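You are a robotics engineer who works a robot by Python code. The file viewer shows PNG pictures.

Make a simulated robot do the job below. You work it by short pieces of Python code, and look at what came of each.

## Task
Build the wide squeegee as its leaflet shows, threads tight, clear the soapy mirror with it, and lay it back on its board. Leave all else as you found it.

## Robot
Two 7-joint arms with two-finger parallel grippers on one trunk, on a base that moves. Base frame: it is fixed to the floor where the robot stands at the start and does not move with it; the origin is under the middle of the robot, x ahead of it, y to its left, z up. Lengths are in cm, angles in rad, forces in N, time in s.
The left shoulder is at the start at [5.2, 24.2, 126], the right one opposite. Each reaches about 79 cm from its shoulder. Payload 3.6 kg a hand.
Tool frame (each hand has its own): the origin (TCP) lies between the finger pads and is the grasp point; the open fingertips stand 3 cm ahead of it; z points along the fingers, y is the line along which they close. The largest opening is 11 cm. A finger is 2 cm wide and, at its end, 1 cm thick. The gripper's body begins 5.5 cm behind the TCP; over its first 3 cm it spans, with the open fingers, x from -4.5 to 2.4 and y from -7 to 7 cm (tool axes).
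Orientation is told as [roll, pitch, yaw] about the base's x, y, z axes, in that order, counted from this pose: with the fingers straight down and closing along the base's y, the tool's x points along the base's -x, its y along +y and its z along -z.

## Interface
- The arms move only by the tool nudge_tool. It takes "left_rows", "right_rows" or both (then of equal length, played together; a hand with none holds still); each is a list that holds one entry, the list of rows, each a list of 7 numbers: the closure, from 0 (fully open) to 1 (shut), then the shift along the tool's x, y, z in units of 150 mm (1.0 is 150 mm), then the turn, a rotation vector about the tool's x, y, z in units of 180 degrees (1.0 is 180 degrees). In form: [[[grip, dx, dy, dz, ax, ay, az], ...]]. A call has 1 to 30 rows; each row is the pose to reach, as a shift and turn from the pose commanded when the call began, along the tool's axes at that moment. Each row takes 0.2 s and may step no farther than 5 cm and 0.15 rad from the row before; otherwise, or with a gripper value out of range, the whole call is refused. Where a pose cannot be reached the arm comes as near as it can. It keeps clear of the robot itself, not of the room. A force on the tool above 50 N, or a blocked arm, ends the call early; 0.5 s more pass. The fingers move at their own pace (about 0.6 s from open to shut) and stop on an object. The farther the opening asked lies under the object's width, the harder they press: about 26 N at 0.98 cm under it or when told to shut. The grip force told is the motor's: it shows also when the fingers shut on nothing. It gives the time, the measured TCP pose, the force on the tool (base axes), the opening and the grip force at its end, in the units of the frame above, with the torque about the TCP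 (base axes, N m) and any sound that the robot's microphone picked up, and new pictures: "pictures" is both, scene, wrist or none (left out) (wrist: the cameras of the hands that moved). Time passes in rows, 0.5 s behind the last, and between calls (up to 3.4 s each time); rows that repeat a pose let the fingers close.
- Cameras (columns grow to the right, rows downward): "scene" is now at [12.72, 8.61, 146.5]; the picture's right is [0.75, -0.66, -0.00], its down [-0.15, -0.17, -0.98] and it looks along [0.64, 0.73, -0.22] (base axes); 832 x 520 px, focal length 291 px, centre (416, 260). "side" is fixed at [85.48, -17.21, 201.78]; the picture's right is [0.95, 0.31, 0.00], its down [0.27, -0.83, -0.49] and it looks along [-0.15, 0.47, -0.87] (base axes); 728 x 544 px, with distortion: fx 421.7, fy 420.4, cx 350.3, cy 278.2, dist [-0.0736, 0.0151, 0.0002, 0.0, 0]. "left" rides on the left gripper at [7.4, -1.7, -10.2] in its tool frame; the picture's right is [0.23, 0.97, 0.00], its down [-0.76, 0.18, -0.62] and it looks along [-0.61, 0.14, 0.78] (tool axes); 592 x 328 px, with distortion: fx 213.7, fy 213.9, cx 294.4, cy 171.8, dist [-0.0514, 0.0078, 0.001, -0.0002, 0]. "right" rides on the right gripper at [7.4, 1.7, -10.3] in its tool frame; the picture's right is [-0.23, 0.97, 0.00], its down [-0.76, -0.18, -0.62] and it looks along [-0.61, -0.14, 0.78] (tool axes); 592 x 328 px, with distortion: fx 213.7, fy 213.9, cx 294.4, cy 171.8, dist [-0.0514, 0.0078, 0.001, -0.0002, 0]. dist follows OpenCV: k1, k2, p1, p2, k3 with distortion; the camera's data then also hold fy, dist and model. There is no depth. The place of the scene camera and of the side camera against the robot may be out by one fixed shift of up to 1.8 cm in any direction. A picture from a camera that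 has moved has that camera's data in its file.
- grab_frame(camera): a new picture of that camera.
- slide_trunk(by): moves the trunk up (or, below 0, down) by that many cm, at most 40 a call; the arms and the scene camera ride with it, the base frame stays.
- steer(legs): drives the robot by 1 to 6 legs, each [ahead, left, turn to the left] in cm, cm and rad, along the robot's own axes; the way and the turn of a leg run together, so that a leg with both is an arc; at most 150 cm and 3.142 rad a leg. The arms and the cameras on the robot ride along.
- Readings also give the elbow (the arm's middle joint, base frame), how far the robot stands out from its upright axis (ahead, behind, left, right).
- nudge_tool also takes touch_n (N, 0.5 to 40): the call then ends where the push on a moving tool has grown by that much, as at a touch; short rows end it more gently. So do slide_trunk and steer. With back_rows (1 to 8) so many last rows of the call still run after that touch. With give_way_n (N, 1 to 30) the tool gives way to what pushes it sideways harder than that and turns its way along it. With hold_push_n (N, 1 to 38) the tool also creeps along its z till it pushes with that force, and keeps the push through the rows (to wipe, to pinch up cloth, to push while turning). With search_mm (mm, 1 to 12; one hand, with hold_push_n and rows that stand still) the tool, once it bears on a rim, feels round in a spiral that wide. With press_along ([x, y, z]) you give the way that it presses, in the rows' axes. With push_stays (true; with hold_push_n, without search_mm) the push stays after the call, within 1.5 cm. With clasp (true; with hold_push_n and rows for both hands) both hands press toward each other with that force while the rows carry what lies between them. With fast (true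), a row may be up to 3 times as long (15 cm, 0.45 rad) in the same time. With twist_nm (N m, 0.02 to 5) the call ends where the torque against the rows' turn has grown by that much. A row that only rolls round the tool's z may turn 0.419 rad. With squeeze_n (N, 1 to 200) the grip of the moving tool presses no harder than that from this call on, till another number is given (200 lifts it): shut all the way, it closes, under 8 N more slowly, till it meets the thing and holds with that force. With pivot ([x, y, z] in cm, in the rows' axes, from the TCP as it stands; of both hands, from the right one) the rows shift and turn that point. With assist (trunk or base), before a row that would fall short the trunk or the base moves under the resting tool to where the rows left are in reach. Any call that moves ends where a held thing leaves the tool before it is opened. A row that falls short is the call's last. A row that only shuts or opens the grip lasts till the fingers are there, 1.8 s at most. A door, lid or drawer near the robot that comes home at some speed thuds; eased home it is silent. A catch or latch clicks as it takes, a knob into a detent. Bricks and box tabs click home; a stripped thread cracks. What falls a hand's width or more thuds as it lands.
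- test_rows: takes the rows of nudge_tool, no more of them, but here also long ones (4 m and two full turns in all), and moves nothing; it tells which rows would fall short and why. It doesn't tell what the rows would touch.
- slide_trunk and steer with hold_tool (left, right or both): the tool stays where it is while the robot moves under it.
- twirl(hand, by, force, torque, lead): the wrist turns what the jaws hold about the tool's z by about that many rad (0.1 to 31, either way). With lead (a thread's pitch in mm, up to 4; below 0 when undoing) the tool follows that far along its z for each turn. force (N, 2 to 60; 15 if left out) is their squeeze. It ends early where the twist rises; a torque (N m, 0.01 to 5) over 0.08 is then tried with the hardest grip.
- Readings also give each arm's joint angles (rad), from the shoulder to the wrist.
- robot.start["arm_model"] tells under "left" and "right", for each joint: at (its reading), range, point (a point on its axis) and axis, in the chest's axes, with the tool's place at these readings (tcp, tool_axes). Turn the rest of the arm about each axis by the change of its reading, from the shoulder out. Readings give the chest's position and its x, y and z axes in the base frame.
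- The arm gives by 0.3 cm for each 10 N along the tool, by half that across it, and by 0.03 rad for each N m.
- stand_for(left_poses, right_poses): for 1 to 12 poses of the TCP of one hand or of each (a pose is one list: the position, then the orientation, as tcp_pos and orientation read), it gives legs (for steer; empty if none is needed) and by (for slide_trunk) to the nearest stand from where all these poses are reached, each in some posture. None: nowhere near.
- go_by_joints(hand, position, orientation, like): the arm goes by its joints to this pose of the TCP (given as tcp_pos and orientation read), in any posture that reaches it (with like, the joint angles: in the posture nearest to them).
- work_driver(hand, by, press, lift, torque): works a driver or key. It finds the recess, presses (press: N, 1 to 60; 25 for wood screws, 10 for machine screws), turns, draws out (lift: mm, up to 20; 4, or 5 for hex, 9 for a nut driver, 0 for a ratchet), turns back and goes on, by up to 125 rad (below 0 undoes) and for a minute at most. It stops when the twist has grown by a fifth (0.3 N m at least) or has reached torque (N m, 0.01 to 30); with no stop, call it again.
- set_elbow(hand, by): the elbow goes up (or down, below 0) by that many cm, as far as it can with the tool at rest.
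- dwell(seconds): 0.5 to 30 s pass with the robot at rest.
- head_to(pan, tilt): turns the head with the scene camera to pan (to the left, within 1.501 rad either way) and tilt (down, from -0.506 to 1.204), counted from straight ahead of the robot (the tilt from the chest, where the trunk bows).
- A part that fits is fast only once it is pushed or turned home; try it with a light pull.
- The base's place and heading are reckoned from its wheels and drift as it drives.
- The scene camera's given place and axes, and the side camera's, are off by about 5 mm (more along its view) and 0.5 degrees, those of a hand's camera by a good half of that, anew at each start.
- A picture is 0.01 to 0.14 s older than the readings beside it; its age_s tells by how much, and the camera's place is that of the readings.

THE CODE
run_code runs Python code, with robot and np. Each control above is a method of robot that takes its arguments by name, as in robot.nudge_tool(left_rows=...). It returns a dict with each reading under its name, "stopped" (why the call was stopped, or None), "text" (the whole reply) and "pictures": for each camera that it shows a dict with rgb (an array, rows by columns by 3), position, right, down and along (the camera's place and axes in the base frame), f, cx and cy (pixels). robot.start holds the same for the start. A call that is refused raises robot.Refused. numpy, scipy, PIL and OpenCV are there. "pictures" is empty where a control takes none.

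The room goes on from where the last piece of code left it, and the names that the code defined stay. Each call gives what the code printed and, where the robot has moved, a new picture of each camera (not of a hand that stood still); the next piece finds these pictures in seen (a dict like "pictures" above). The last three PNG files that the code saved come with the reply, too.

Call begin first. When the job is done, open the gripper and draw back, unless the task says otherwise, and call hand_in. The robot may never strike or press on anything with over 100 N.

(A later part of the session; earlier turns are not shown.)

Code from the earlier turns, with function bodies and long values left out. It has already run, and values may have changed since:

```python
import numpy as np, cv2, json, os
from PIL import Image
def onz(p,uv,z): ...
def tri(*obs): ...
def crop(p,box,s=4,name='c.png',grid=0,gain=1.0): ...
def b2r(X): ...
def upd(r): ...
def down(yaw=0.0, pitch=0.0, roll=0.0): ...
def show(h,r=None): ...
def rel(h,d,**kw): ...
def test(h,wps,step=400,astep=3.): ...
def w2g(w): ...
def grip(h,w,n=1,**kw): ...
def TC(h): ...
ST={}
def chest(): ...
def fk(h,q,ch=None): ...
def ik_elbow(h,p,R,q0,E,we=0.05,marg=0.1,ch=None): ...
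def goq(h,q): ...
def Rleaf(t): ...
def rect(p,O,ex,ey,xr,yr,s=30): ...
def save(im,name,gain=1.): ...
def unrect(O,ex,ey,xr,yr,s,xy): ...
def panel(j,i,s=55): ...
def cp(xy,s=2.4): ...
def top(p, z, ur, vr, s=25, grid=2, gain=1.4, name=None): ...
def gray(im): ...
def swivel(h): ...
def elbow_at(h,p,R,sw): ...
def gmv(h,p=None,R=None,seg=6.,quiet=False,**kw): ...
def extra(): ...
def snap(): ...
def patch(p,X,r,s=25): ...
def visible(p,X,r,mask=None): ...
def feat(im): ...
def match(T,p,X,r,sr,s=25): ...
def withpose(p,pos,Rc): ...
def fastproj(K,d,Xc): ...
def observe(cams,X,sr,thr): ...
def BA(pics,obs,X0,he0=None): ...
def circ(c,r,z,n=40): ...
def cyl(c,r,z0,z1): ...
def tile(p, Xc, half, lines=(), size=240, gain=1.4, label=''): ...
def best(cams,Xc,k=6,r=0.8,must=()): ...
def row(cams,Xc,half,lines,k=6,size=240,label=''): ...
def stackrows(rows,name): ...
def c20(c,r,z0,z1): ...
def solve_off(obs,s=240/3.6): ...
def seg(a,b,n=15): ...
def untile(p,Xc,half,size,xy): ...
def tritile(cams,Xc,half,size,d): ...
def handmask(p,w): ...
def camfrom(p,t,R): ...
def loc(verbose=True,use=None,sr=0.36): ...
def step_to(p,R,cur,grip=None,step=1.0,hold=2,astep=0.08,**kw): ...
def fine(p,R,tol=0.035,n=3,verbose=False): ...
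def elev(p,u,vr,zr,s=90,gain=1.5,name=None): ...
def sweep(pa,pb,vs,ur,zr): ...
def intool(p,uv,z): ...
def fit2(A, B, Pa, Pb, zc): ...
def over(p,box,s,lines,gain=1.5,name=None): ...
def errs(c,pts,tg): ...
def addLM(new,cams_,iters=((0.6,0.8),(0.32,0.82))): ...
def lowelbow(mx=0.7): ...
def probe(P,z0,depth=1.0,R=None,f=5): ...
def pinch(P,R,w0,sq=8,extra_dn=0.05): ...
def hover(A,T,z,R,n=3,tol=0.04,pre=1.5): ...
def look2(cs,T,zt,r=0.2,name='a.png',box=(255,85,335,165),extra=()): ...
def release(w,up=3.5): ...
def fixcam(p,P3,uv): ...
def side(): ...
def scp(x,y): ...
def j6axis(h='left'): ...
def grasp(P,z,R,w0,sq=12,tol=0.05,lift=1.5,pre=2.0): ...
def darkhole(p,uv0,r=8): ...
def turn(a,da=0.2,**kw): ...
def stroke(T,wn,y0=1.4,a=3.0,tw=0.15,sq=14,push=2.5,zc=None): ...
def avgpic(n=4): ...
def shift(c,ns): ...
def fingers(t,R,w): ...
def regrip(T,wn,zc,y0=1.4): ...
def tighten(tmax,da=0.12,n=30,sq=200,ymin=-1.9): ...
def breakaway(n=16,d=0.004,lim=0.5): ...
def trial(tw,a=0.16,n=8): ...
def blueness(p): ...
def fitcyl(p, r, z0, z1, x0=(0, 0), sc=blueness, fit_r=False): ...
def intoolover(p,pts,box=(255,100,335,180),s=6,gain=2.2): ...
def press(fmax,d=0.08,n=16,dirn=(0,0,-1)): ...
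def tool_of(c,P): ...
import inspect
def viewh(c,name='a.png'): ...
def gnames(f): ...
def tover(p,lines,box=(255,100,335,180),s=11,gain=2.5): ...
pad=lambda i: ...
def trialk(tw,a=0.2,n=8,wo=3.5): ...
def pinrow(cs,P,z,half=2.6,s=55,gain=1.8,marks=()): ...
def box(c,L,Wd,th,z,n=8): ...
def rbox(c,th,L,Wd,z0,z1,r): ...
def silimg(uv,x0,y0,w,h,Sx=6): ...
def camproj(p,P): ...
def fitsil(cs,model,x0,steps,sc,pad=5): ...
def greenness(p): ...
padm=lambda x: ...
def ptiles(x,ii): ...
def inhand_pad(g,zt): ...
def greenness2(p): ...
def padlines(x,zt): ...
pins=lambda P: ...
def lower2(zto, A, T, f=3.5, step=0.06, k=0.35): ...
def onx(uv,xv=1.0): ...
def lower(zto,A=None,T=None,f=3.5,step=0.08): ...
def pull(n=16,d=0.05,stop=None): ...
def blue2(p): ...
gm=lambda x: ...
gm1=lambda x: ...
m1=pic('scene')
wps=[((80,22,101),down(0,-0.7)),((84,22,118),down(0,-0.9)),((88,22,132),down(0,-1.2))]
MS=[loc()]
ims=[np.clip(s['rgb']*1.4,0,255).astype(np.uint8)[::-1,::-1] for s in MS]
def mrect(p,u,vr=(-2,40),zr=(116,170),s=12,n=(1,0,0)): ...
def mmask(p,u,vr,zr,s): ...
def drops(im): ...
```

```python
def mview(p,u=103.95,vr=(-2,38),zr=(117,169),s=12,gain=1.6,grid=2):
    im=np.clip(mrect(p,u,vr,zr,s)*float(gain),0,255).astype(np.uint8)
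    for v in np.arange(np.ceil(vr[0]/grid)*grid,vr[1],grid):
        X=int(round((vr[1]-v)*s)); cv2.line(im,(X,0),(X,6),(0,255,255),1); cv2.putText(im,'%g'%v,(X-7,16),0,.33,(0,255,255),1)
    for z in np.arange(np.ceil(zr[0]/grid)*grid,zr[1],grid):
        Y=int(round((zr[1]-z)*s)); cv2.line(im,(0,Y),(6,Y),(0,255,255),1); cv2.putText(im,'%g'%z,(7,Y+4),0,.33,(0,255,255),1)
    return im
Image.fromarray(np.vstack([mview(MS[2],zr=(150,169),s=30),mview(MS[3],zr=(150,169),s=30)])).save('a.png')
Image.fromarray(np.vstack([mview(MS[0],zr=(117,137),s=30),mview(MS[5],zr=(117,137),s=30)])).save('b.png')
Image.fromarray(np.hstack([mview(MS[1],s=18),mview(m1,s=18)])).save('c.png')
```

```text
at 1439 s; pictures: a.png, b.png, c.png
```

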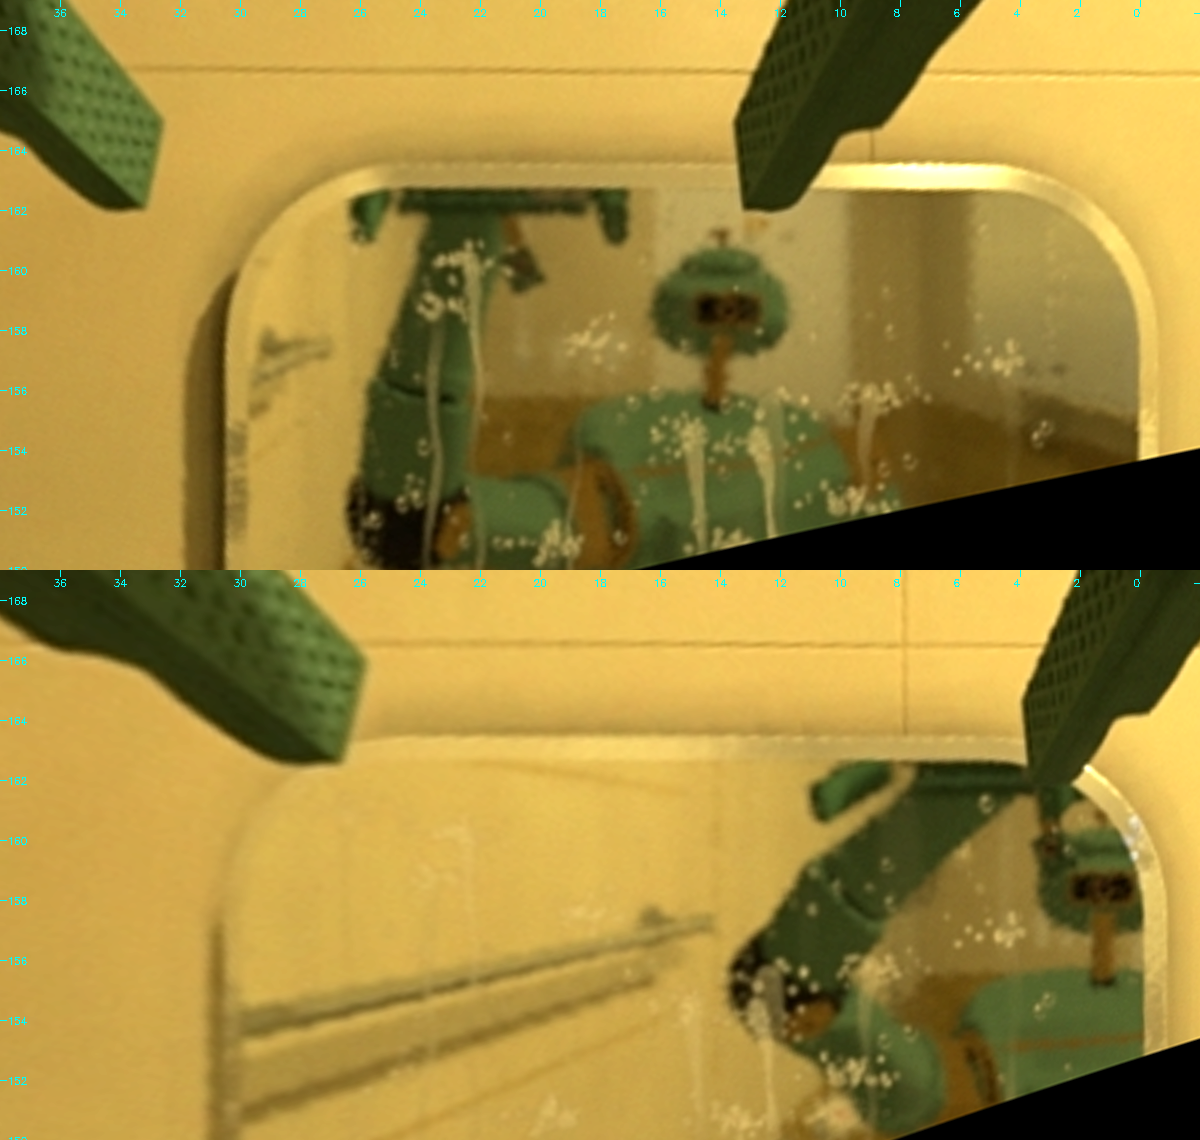

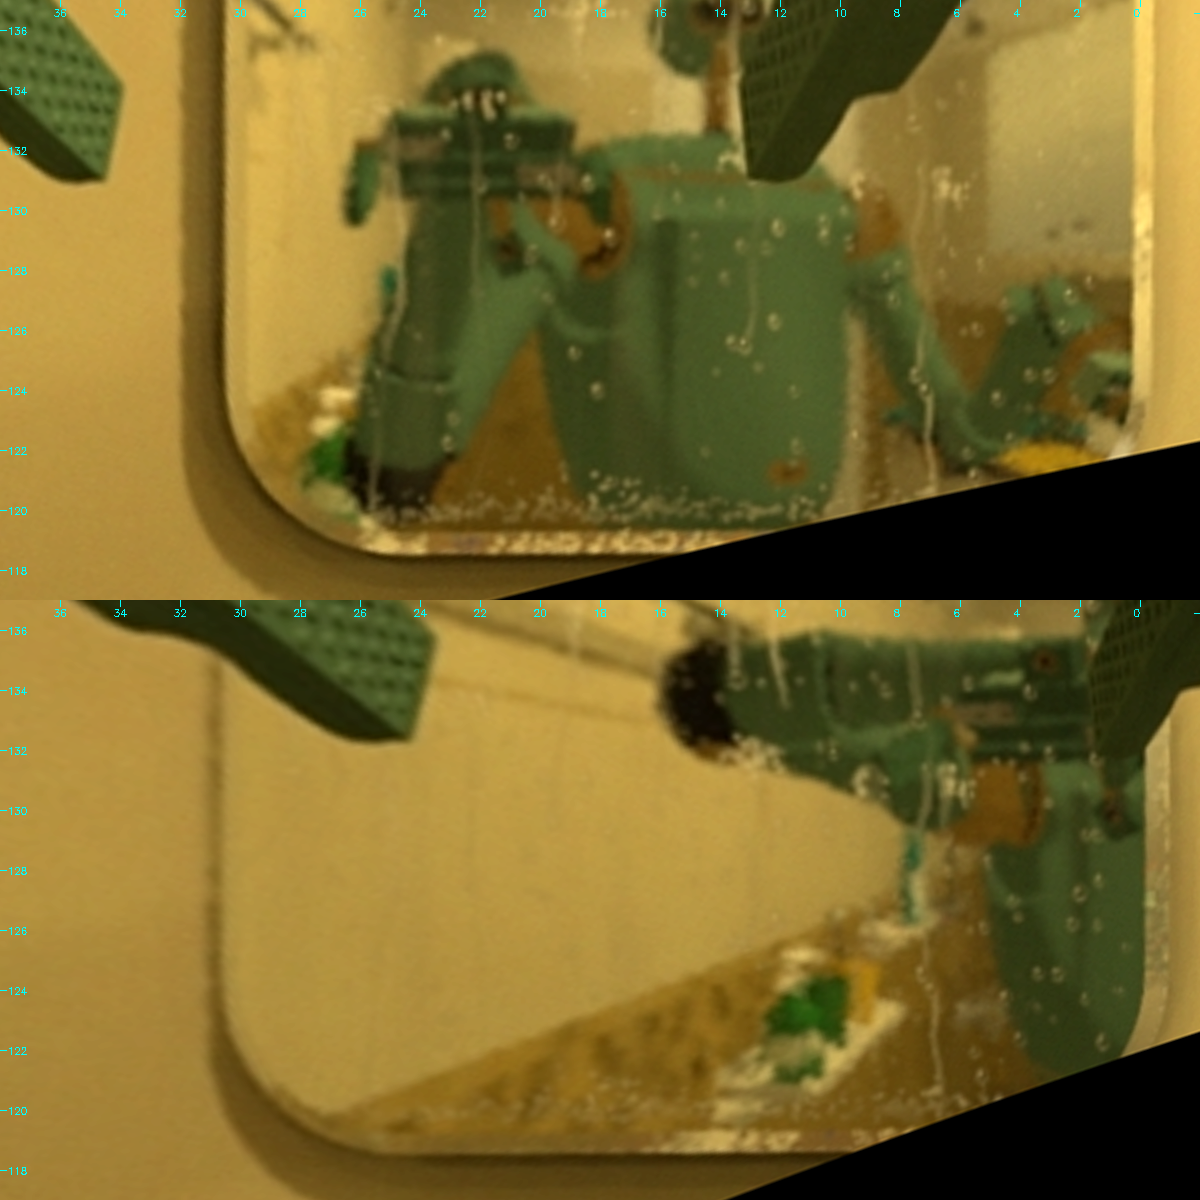

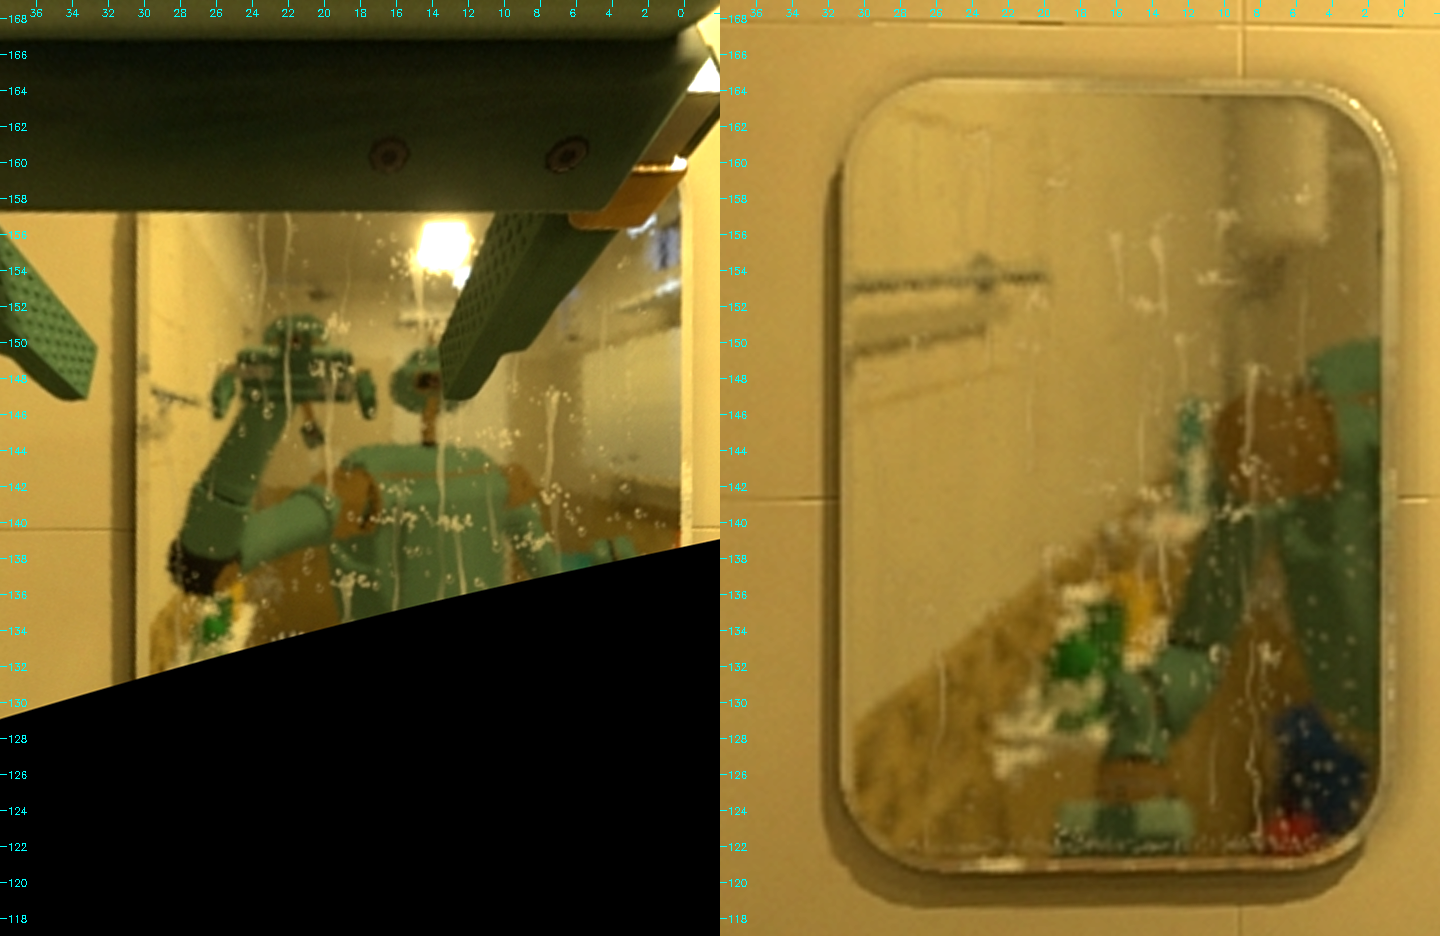

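```python
for i in range(6):
    if swivel('left')<0.7: break
    upd(robot.set_elbow(hand='left',by=-6))
show('left')
SH=[]
for p,R in [((88,14,128),down(0,-0.5)),((86,16,119),down(0,-0.7)),((83,18,111),down(0,-0.75))]:
    gmv('left',p,R,step=2.0); lowelbow(); SH.append(loc(False))
ims=[cv2.resize(np.clip(s['rgb'][:230]*1.7,0,255).astype(np.uint8),None,fx=2.2,fy=2.2,interpolation=cv2.INTER_CUBIC) for s in SH]
Image.fromarray(np.vstack(ims)).save('a.png')
```

```text
t=1443.2 left room p=[ 90.063   5.83  133.03 ] o=[-0.007 -1.2    0.302] F=[ 0.217  0.568 -0.2  ] M=[-0.041 -0.011  0.01 ] w=11.01 gf=0.1 elbow=[ 72.872  27.365 129.13 ] q=[1.408, 0.991, -1.025, 2.157, 1.621, -2.841, 2.618] stopped=None
   >> left hand out of reach, approached as far as the arm can: row 1
t=1445.3 left room p=[ 87.966  14.059 128.17 ] o=[ 0.002 -0.496  0.001] F=[1.059 0.423 0.2  ] M=[ 0.021 -0.024  0.02 ] w=11.01 gf=0.1 elbow=[ 66.812  36.804 131.44 ] q=[1.346, 1.34, -0.81, 2.009, 2.089, -2.292, 1.868] stopped=None
t=1449.8 left room p=[ 86.061  16.091 118.88 ] o=[-0.004 -0.704 -0.002] F=[ 0.669 -0.044 -0.2  ] M=[ 0.038 -0.034  0.02 ] w=11.01 gf=0.1 elbow=[ 61.68   34.989 114.99 ] q=[0.218, 0.939, 0.267, 2.307, 1.562, -2.381, 1.681] stopped=None
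t=1452.3 left room p=[ 83.014  17.911 111.   ] o=[-0.001 -0.744  0.002] F=[0.497 0.057 0.4  ] M=[ 0.026 -0.015 -0.02 ] w=11.01 gf=0.1 elbow=[ 52.442  29.31  105.26 ] q=[-0.035, 0.503, 0.454, 2.407, 1.089, -2.18, 1.208] stopped=None
at 1452 s; pictures: scene, left, side, a.png
```

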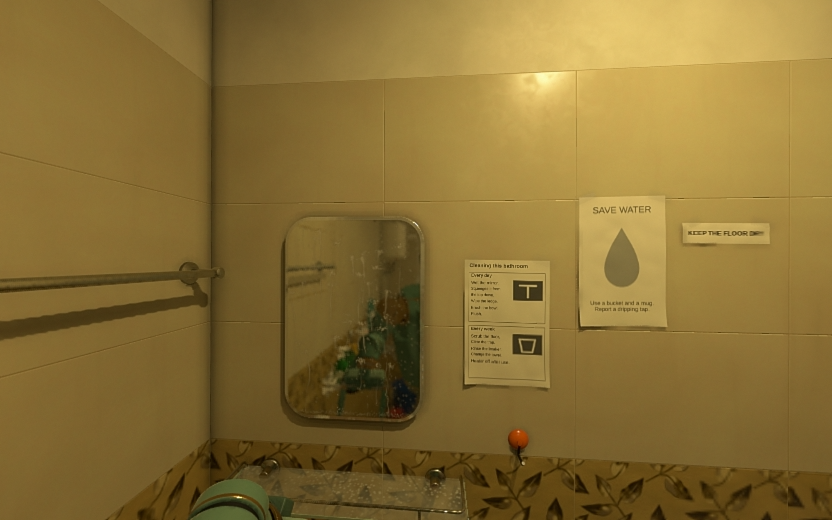

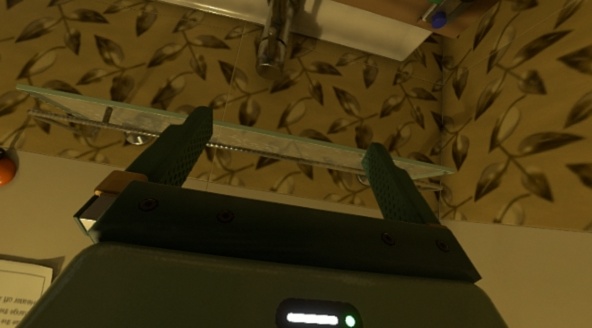

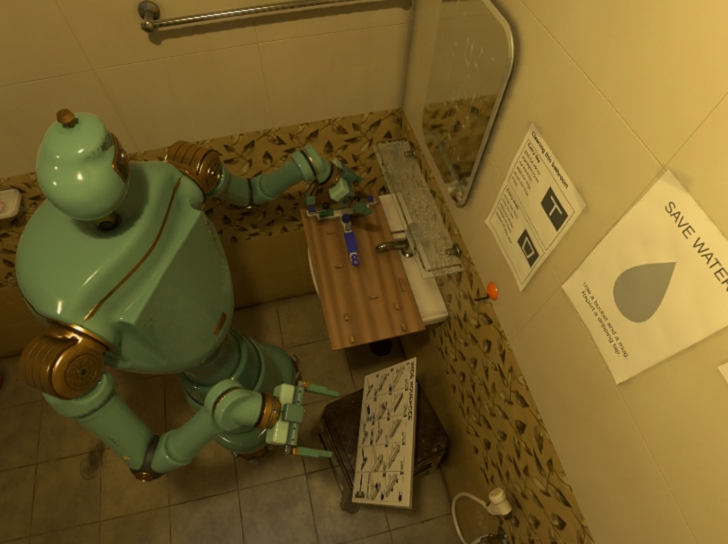

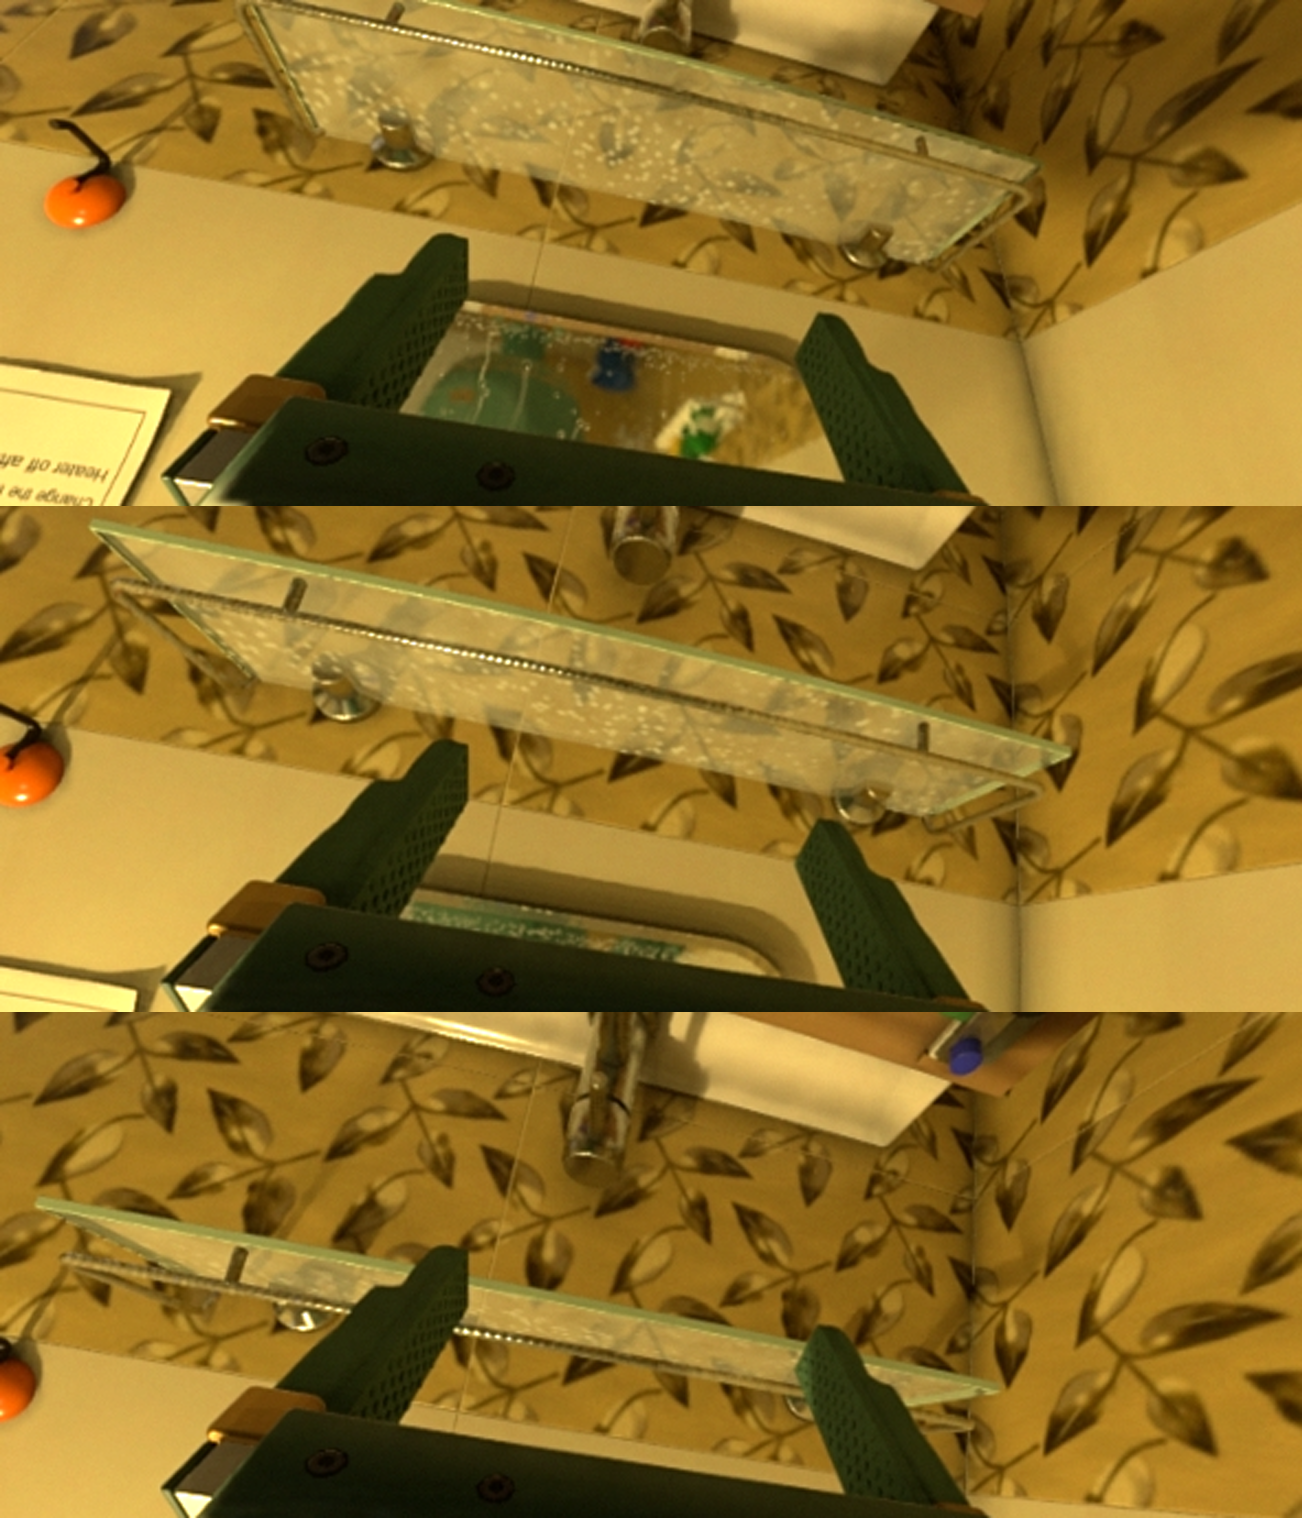

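```python
px=lambda x,y,k:((x+.5)/2.2-.5,(y-506*k+.5)/2.2-.5)
print('post R',tri((SH[0],px(390,27,0)),(SH[1],px(289,614,1)),(SH[2],px(231,1286,2))))
print('post L',tri((SH[0],px(924,163,0)),(SH[1],px(924,757,1))))
print('corner L',tri((SH[0],px(1040,163,0)),(SH[1],px(1073,753,1)),(SH[2],px(998,1391,2))))
print('corner R',tri((SH[1],px(90,523,1)),(SH[2],px(37,1201,2))))
gmv('left',(78,22,102),down(0,-0.5),step=2.0,quiet=True); lowelbow()
BL=[]
for p,R in [((76,34,92),down(0.0,-0.6)),((72,36,90),down(0.0,-0.8)),((76,34,92),down(0.0,-0.2)),((81.5,35,93),down(-1.55)),((81.5,30,92),down(1.55))]:
    gmv('left',p,R,step=1.5,quiet=True,grip=w2g(8)); lowelbow(); BL.append(loc())
Image.fromarray(np.vstack([np.hstack([np.clip(s['rgb']*1.7,0,255).astype(np.uint8) for s in BL[i:i+2]]) for i in (0,2)])).save('a.png')
```

```text
post R (array([ 94.375,  -0.812, 108.179]), [0.04, 0.03, 0.01])
post L (array([ 94.079,  31.245, 108.103]), [0.0, 0.0])
corner L (array([ 92.809,  39.624, 106.31 ]), [0.13, 0.16, 0.03])
corner R (array([ 94.061, -10.031, 105.909]), [0.02, 0.02])
loc (reading only) [76.172 33.927 92.07 ] [-0.008 -0.596  0.009]
loc (reading only) [71.732 36.181 89.89 ] [ 0.008 -0.8   -0.007]
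loc [75.986 33.808 92.151] [-0.003 -0.198 -0.001] corr [-0.09  0.02 -0.03] n 2 med 0.34
loc (reading only) [81.665 35.055 92.89 ] [-0.001 -0.001 -1.555]
loc (reading only) [81.603 30.003 92.08 ] [ 0.001 -0.     1.557]
at 1472 s; pictures: scene, left, side, a.png
```

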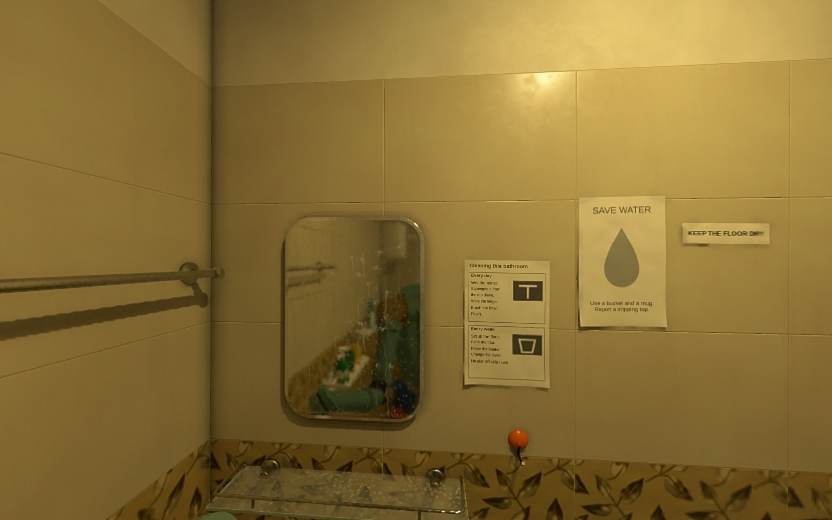

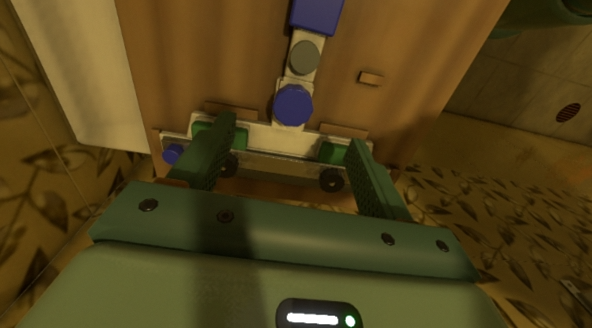

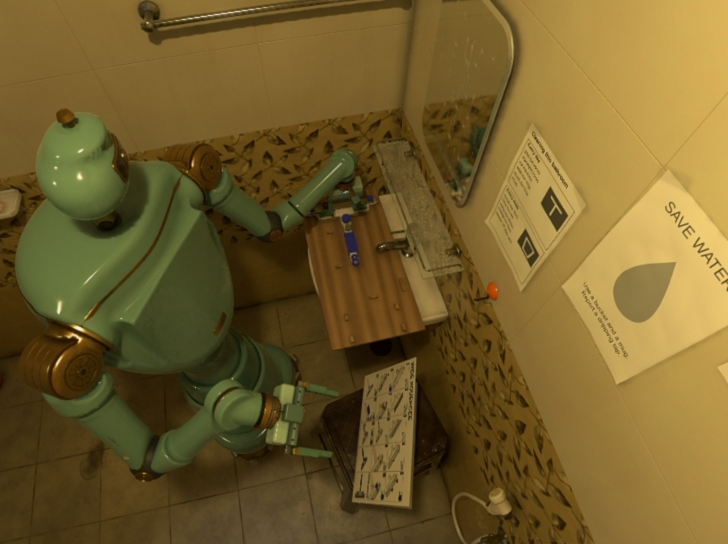

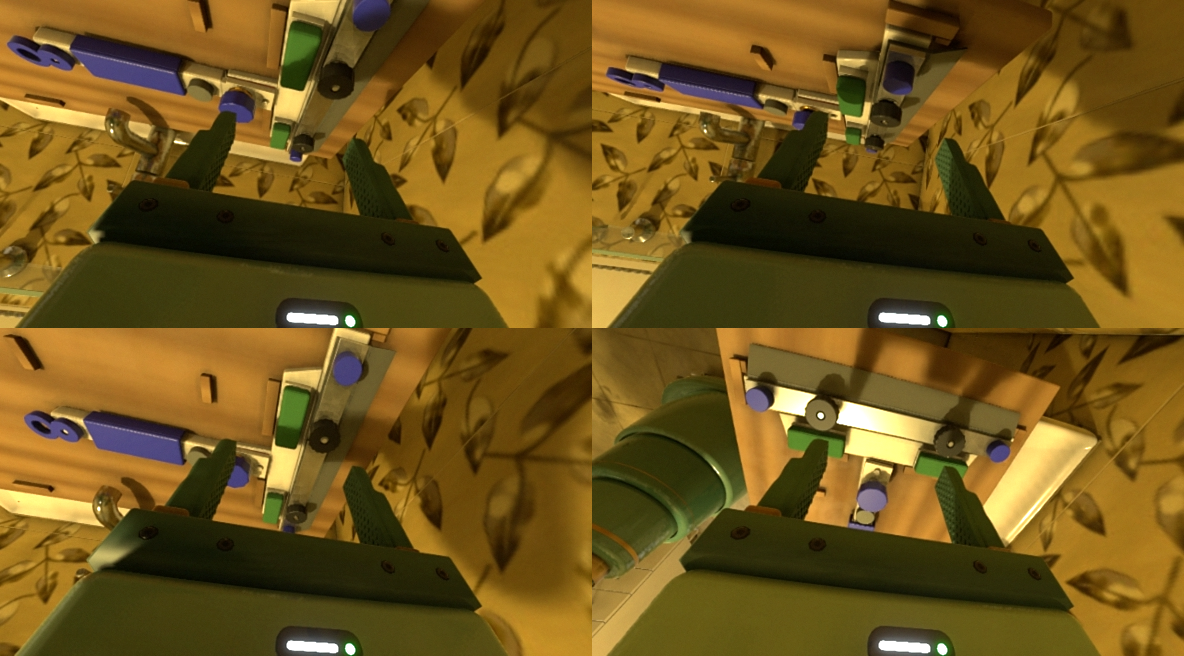

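```python
ims=[crop(BL[1],(320,15,400,85),6,None,grid=10,gain=3),crop(BL[2],(340,0,420,70),6,None,grid=10,gain=2.2),crop(BL[3],(135,0,215,70),6,None,grid=10,gain=2.2)]
ims2=[crop(BL[3],(380,60,460,130),6,None,grid=10,gain=2.2),crop(BL[0],(200,50,280,120),6,None,grid=10,gain=2.2),crop(BL[4],(255,55,335,125),6,None,grid=10,gain=2.0)]
Image.fromarray(np.vstack([np.hstack(ims),np.hstack(ims2)])).save('a.png')
Image.fromarray(np.hstack([top(s,83.47,(78.5,85),(25.5,33),s=62,grid=1,gain=1.8) for s in (BL[4],BL[3],BL[2])])).save('b.png')
```

```text
at 1472 s; pictures: a.png, b.png
```

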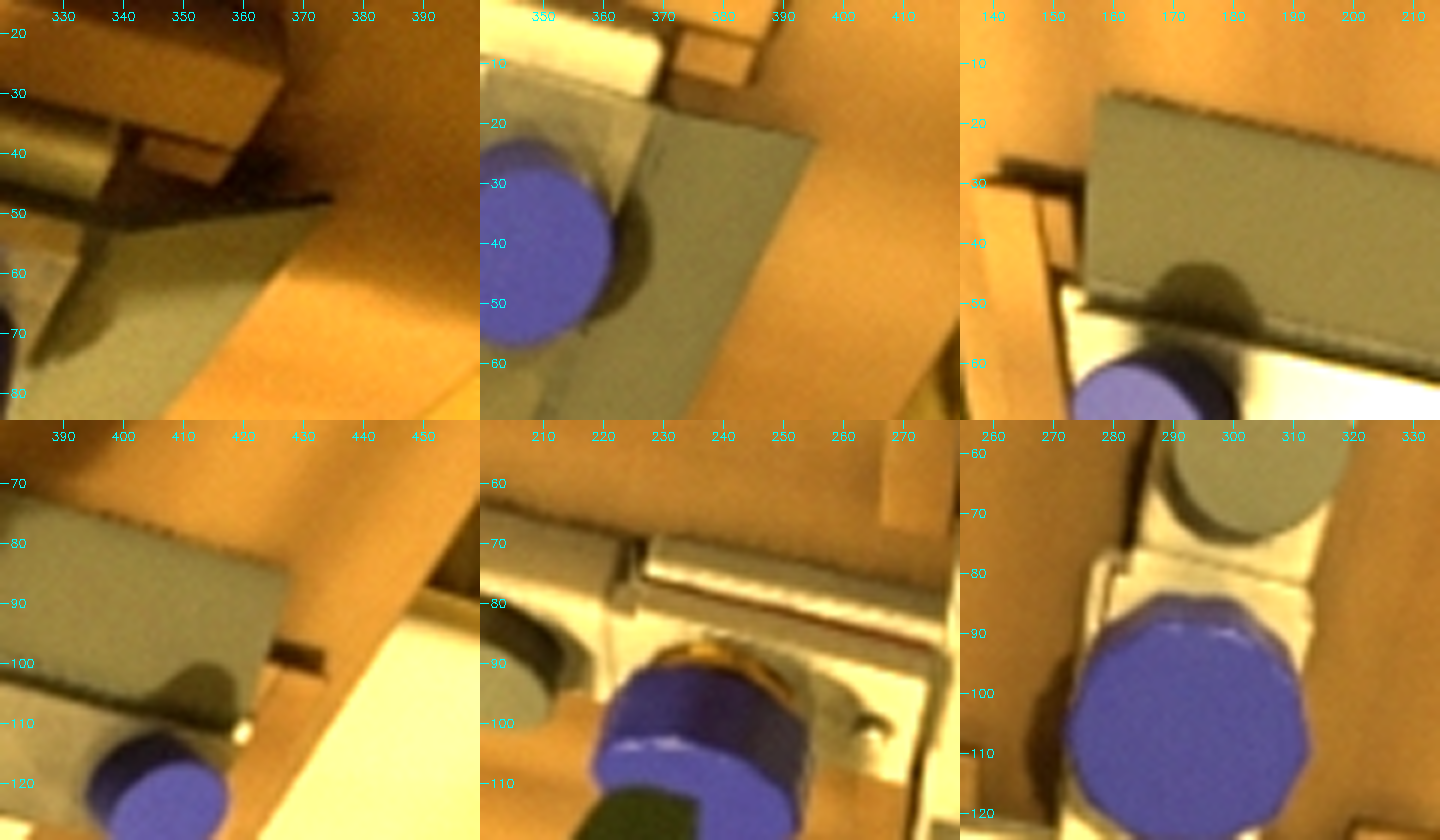

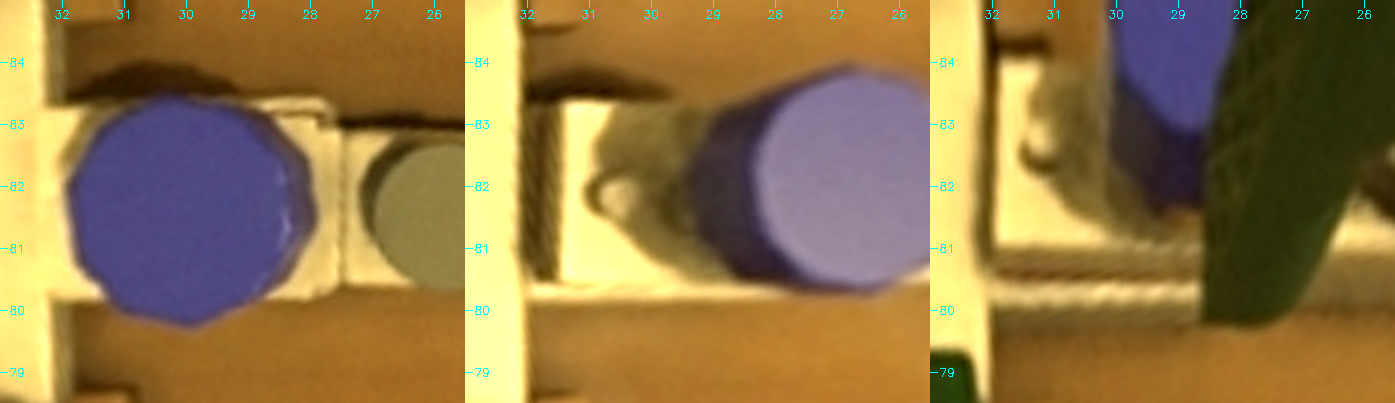

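```python
e1_,err=tri((BL[1],(374.7,48)),(BL[2],(395.3,23.3)),(BL[3],(157,15.5))); print(e1_,err)
e2_=onz(BL[3],(427.5,84.5),e1_[2]); print(e2_, np.linalg.norm(e2_-e1_), np.arctan2(*(e2_-e1_)[[1,0]]))
print('root',tri((BL[1],(340,53.5)),(BL[2],(369,17.3))))
hd=float(np.arctan2(*(e2_-e1_)[[1,0]]))
GP=np.array([81.79,29.2,85.95]); GRm=down(np.pi/2+0.018)
# squeegee sample points (room frame, as it lies now)
def sqpts():
    P=[seg(e1_,e2_,13)]
    for z in (82.72,85.9): P+= [seg((69.1,37.4,z),(93.9,37.8,z),13),seg((69.1,34.7,z),(93.9,35.1,z),13),seg((72.8,31.9,min(z,85.3)),(91,32.2,min(z,85.3)),9)]
    for z in (82.72,85.2):
        for du in (-1.6,1.6): P.append(seg((81.75+du,27,z),(81.15+du,10,z),12))
    return np.vstack(P)
SQ=(sqpts()-GP)@GRm; EDG=(np.array([e1_,e2_])-GP)@GRm; print(EDG); EC=EDG.mean(0)
def boxd(P,lo,hi): return np.linalg.norm(np.maximum(np.maximum(np.array(lo)-P,P-np.array(hi)),0),axis=1).min()
def capd(P,a,b): 
    d=b-a; s=np.clip((P-a)@d/(d@d),0,1); return np.linalg.norm(P-a-s[:,None]*d,axis=1).min()
HB=np.array([[x,y,z] for x in(-4.5,2.4) for y in(-7,0,7) for z in(-5.5,-8.5,-12)]+[[9.9,y,z] for y in(-4.2,0.8) for z in(-8,-12.5)]+[[x,y,3.15] for x in(-1,1) for y in(-2.7,2.7)])
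def clear(p,R,pts=None):
    P=p+SQ@R.T; H=p+HB@R.T; al=np.vstack([P,H]); o={}
    o['shelf']=min(boxd(al,(93,-10.5,105.3),(106,40.5,106.4)),boxd(al,(93.8,-10.5,106),(94.7,40.5,108.6)),boxd(al,(102,-3,105),(106,33,110)))
    o['tap']=min(boxd(al,(88.3,12.9,84),(103,15.3,88.4)),boxd(al,(92.6,13.3,92.7),(103,15.1,94.5)),boxd(al,(98,11.5,82),(103,16.7,95)))
    o['lwall']=49.5-al[:,1].max(); o['bar']=capd(al,np.array([30,44,152.]),np.array([104,44,152.]))-1.5; o['glass']=104-np.vstack([P[13:],H])[:,0].max()
    if pts is not None:
        o['upper']=capd(P,pts[1],pts[3])-7; o['fore']=capd(P,pts[3],pts[5])-6; o['elb_v']=pts[3][1]; o['elb_bar']=capd(pts[3][None],np.array([30,44,152.]),np.array([104,44,152.]))-8
    return {k:round(float(v),1) for k,v in o.items()}
def wipepose(v,z,al,u=104.0,yaw=0.0):
    R=down(yaw,-(np.pi/2-al)); return np.array([u,v,z])-R@EC,R
for al in (40,45,50,55,60):
    for z in (163,130,124,118.8):
        p,R=wipepose(20.5,z,np.radians(al)); print(al,z,p.round(1),clear(p,R))
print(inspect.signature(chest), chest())
```

```text
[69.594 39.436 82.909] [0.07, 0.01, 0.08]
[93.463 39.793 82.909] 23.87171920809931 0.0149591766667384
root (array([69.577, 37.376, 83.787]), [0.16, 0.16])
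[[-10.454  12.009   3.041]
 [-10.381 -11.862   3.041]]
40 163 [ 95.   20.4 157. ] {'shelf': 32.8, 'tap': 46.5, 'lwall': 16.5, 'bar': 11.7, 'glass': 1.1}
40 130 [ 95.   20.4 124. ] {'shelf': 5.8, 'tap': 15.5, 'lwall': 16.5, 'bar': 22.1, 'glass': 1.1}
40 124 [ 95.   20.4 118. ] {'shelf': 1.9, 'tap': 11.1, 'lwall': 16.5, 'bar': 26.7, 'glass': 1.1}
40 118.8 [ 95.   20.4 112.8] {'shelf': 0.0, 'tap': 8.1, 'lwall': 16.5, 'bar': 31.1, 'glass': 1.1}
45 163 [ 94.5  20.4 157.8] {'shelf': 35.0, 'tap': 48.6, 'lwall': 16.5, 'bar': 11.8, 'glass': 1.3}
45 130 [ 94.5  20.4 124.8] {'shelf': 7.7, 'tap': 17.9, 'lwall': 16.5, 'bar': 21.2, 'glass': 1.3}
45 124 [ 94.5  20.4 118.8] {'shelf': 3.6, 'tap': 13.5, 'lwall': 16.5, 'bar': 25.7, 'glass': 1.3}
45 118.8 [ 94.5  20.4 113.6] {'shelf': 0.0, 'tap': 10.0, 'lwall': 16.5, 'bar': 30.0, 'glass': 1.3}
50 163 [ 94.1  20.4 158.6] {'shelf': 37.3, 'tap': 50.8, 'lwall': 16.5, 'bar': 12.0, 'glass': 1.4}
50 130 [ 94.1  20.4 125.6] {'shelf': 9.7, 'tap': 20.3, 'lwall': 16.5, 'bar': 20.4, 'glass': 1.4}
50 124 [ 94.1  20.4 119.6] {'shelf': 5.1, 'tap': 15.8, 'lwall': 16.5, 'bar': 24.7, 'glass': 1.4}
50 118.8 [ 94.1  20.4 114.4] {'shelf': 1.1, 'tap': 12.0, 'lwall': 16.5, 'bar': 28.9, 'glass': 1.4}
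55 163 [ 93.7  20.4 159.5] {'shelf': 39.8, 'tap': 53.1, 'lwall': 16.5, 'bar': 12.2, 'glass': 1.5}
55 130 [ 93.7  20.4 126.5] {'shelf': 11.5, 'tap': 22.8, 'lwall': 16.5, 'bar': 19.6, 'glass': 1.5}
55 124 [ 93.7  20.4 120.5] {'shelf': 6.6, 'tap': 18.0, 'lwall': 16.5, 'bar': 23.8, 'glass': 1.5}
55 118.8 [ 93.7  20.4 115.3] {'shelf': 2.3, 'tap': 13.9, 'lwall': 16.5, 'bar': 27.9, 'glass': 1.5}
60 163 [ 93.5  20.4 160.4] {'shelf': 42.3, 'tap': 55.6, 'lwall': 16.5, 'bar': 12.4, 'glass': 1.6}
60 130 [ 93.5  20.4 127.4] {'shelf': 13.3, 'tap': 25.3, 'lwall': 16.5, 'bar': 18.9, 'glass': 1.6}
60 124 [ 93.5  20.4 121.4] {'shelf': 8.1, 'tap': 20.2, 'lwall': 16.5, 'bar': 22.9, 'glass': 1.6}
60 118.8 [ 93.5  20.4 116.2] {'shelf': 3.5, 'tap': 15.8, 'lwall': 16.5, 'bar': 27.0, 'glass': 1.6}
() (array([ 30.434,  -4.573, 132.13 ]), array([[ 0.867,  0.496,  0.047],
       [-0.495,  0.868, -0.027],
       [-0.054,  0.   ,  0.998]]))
at 1472 s; pictures: none, as the robot has not moved
```

```python
def alpha(z): return np.radians(np.interp(z,[119,130],[56,42]))
def elbow_at2(p,R,sw,Sh):
    Wr=np.array(p)-19*R[:,2]; L=np.linalg.norm(Wr-Sh); d=(Wr-Sh)/L
    sd=np.cross([0,0,1],d); sd/=np.linalg.norm(sd); dn=np.cross(sd,d)
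    if dn[2]>0: dn=-dn
    a=(31.4**2-28.8**2+L*L)/(2*L); r=np.sqrt(max(31.4**2-a*a,0)); return Sh+a*d+r*(np.cos(sw)*dn+np.sin(sw)*sd)
c0_,Rc_=chest(); qn=np.array(ST['left_joint angles'])
for dz in (15,25,31):
    ch=(c0_+[0,0,dz],Rc_); Sh=fk('left',qn,ch)[2][1]
    for v in (20.5,9.5):
        for sw in (0.4,0.8):
            q=np.array([0.5,0.6,0.3,1.8,1.2,-2.2,1.2]); out=[]
            for z in (119,130,146,163):
                p,R=wipepose(v,z,alpha(z)); q,e=ik_elbow('left',p,R,q,elbow_at2(p,R,sw,Sh),ch=ch); pts=fk('left',q,ch)[2]; cl=clear(p,R,pts)
                out.append('z%d e=%s q4=%.2f q6=%.2f q7=%.1f ev=%.0f fore=%.0f up=%.0f'%(z,np.round(np.max(e),2),q[3],q[5],q[6],cl['elb_v'],cl['fore'],cl['upper']))
            print(dz,v,sw,' | '.join(out))
```

```text
15 20.5 0.4 z119 e=0.0 q4=1.78 q6=-1.79 q7=0.8 ev=26 fore=14 up=20 | z130 e=0.0 q4=1.96 q6=-1.73 q7=0.8 ev=26 fore=14 up=21 | z146 e=0.0 q4=2.00 q6=-2.36 q7=1.2 ev=28 fore=10 up=10 | z163 e=0.0 q4=1.73 q6=-2.76 q7=1.6 ev=30 fore=6 up=6
15 20.5 0.8 z119 e=0.0 q4=1.78 q6=-1.62 q7=1.0 ev=33 fore=14 up=24 | z130 e=0.0 q4=1.96 q6=-1.58 q7=1.0 ev=34 fore=14 up=25 | z146 e=0.0 q4=2.00 q6=-2.06 q7=1.3 ev=35 fore=14 up=16 | z163 e=0.0 q4=1.73 q6=-2.40 q7=1.5 ev=34 fore=10 up=11
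15 9.5 0.4 z119 e=0.0 q4=1.78 q6=-1.85 q7=1.0 ev=22 fore=14 up=20 | z130 e=0.0 q4=1.96 q6=-1.83 q7=1.0 ev=22 fore=14 up=20 | z146 e=0.0 q4=1.99 q6=-2.51 q7=1.4 ev=21 fore=9 up=9 | z163 e=0.0 q4=1.72 q6=-2.76 q7=1.9 ev=25 fore=9 up=9
15 9.5 0.8 z119 e=0.0 q4=1.78 q6=-1.74 q7=1.3 ev=28 fore=14 up=24 | z130 e=0.0 q4=1.96 q6=-1.76 q7=1.3 ev=29 fore=14 up=24 | z146 e=0.0 q4=1.99 q6=-2.28 q7=1.6 ev=28 fore=13 up=16 | z163 e=0.0 q4=1.72 q6=-2.68 q7=1.8 ev=26 fore=10 up=10
25 20.5 0.4 z119 e=0.0 q4=1.56 q6=-1.39 q7=0.6 ev=24 fore=14 up=27 | z130 e=0.0 q4=1.80 q6=-1.34 q7=0.6 ev=25 fore=14 up=28 | z146 e=0.0 q4=2.01 q6=-1.97 q7=0.9 ev=27 fore=14 up=16 | z163 e=0.0 q4=1.93 q6=-2.62 q7=1.4 ev=28 fore=7 up=7
25 20.5 0.8 z119 e=0.0 q4=1.56 q6=-1.28 q7=0.8 ev=31 fore=14 up=30 | z130 e=0.0 q4=1.80 q6=-1.24 q7=0.9 ev=32 fore=14 up=31 | z146 e=0.0 q4=2.01 q6=-1.77 q7=1.1 ev=35 fore=14 up=21 | z163 e=0.0 q4=1.93 q6=-2.23 q7=1.4 ev=35 fore=12 up=14
25 9.5 0.4 z119 e=0.0 q4=1.55 q6=-1.45 q7=0.9 ev=21 fore=14 up=27 | z130 e=0.0 q4=1.79 q6=-1.43 q7=0.9 ev=22 fore=14 up=27 | z146 e=0.0 q4=2.00 q6=-2.08 q7=1.2 ev=22 fore=14 up=16 | z163 e=0.0 q4=1.92 q6=-2.76 q7=1.7 ev=22 fore=8 up=7
25 9.5 0.8 z119 e=0.0 q4=1.55 q6=-1.39 q7=1.2 ev=27 fore=14 up=30 | z130 e=0.0 q4=1.79 q6=-1.42 q7=1.3 ev=29 fore=14 up=30 | z146 e=0.0 q4=2.00 q6=-1.96 q7=1.4 ev=29 fore=14 up=20 | z163 e=0.0 q4=1.92 q6=-2.47 q7=1.7 ev=28 fore=11 up=13
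31 20.5 0.4 z119 e=0.0 q4=1.36 q6=-1.14 q7=0.5 ev=23 fore=14 up=31 | z130 e=0.0 q4=1.64 q6=-1.10 q7=0.5 ev=24 fore=14 up=32 | z146 e=0.0 q4=1.96 q6=-1.73 q7=0.8 ev=26 fore=14 up=21 | z163 e=0.0 q4=1.99 q6=-2.40 q7=1.2 ev=28 fore=9 up=10
31 20.5 0.8 z119 e=0.0 q4=1.36 q6=-1.05 q7=0.7 ev=29 fore=14 up=33 | z130 e=0.0 q4=1.64 q6=-1.03 q7=0.9 ev=31 fore=14 up=34 | z146 e=0.0 q4=1.96 q6=-1.58 q7=1.0 ev=34 fore=14 up=25 | z163 e=0.0 q4=1.99 q6=-2.09 q7=1.3 ev=35 fore=14 up=16
31 9.5 0.4 z119 e=0.0 q4=1.35 q6=-1.20 q7=0.8 ev=20 fore=14 up=31 | z130 e=0.0 q4=1.64 q6=-1.20 q7=0.9 ev=22 fore=14 up=31 | z146 e=0.0 q4=1.96 q6=-1.83 q7=1.0 ev=22 fore=14 up=20 | z163 e=0.0 q4=1.99 q6=-2.56 q7=1.5 ev=20 fore=9 up=9
31 9.5 0.8 z119 e=0.0 q4=1.35 q6=-1.16 q7=1.1 ev=25 fore=14 up=33 | z130 e=0.0 q4=1.64 q6=-1.21 q7=1.2 ev=28 fore=14 up=33 | z146 e=0.0 q4=1.96 q6=-1.76 q7=1.3 ev=29 fore=14 up=24 | z163 e=0.0 q4=1.99 q6=-2.31 q7=1.6 ev=28 fore=13 up=15
at 1472 s; pictures: none, as the robot has not moved
```

```python
gmv('left',(GP[0],GP[1],90.5),GRm,grip=w2g(4.3),quiet=True); lowelbow()
c=fine((GP[0],GP[1],89.9),GRm,tol=0.08,n=2)
step_to(np.array([GP[0],GP[1],86.4]),GRm,c['tcp'],step=0.4,touch_n=5); show('left')
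c=fine((GP[0],GP[1],86.3),GRm,tol=0.06,n=2)
r=rel('left',(0,0,-0.7),step=0.06,touch_n=3.5); 
if r['stopped']: rel('left',(0,0,0.03),quiet=True)
g0=loc()
upd(robot.dwell(seconds=1)); F0=b2r(ST['left_force']).copy(); M0=b2r(ST['left_moment']).copy(); print(F0,M0)
grip('left',0,squeeze_n=200); g1=loc()
Image.fromarray(np.hstack([crop(g,(235,60,355,190),6,None,grid=10,gain=2.2) for g in (g0,g1)])).save('a.png')
```

```text
fine [81.704 29.226 89.96 ] [0.001 0.005 1.587] err [ 0.086 -0.026 -0.06 ] [ 0.005 -0.001  0.002]
t=1477.2 left room p=[81.73  29.349 86.55 ] o=[0.001 0.005 1.587] F=[-0.375 -0.244 -0.1  ] M=[-0.005 -0.009  0.01 ] w=4.26 gf=0.1 elbow=[ 54.629  19.73  102.89 ] q=[0.225, 0.22, 0.84, 1.484, 0.796, -2.197, 2.025] stopped=None
fine [81.775 29.149 86.44 ] [-0.006 -0.004  1.593] err [ 0.015  0.051 -0.14 ] [-0.004  0.006 -0.004]
t=1481.2 left room p=[81.763 29.168 86.01 ] o=[-0.004 -0.004  1.593] F=[-1.139 -0.955  1.7  ] M=[-0.047  0.097  0.   ] w=4.27 gf=0.6 elbow=[ 54.401  19.678 102.92 ] q=[0.215, 0.216, 0.831, 1.478, 0.778, -2.164, 2.019] stopped=stopped in row 9 (left hand): the force on the tool changed by as much as was asked; the commanded pose now lies on the row's line, as far along as the tool got
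   >> stopped in row 9 (left hand): the force on the tool changed by as much as was asked; the commanded pose now lies on the row's line, as far along as the tool got
loc (reading only) [81.722 29.238 86.02 ] [-0.004 -0.004  1.593]
[ 0.059  0.892 -0.1  ] [-0.036 -0.002  0.   ]
t=1483.2 left room p=[81.68  29.205 86.01 ] o=[-0.006 -0.004  1.593] F=[-1.19  -1.041  1.2  ] M=[-0.04  -0.069  0.01 ] w=3.14 gf=26.2 elbow=[ 54.205  19.758 102.96 ] q=[0.213, 0.215, 0.831, 1.482, 0.777, -2.164, 2.019] stopped=None
loc (reading only) [81.68  29.205 86.01 ] [-0.006 -0.004  1.593]
at 1483 s; pictures: scene, left, side, a.png
```

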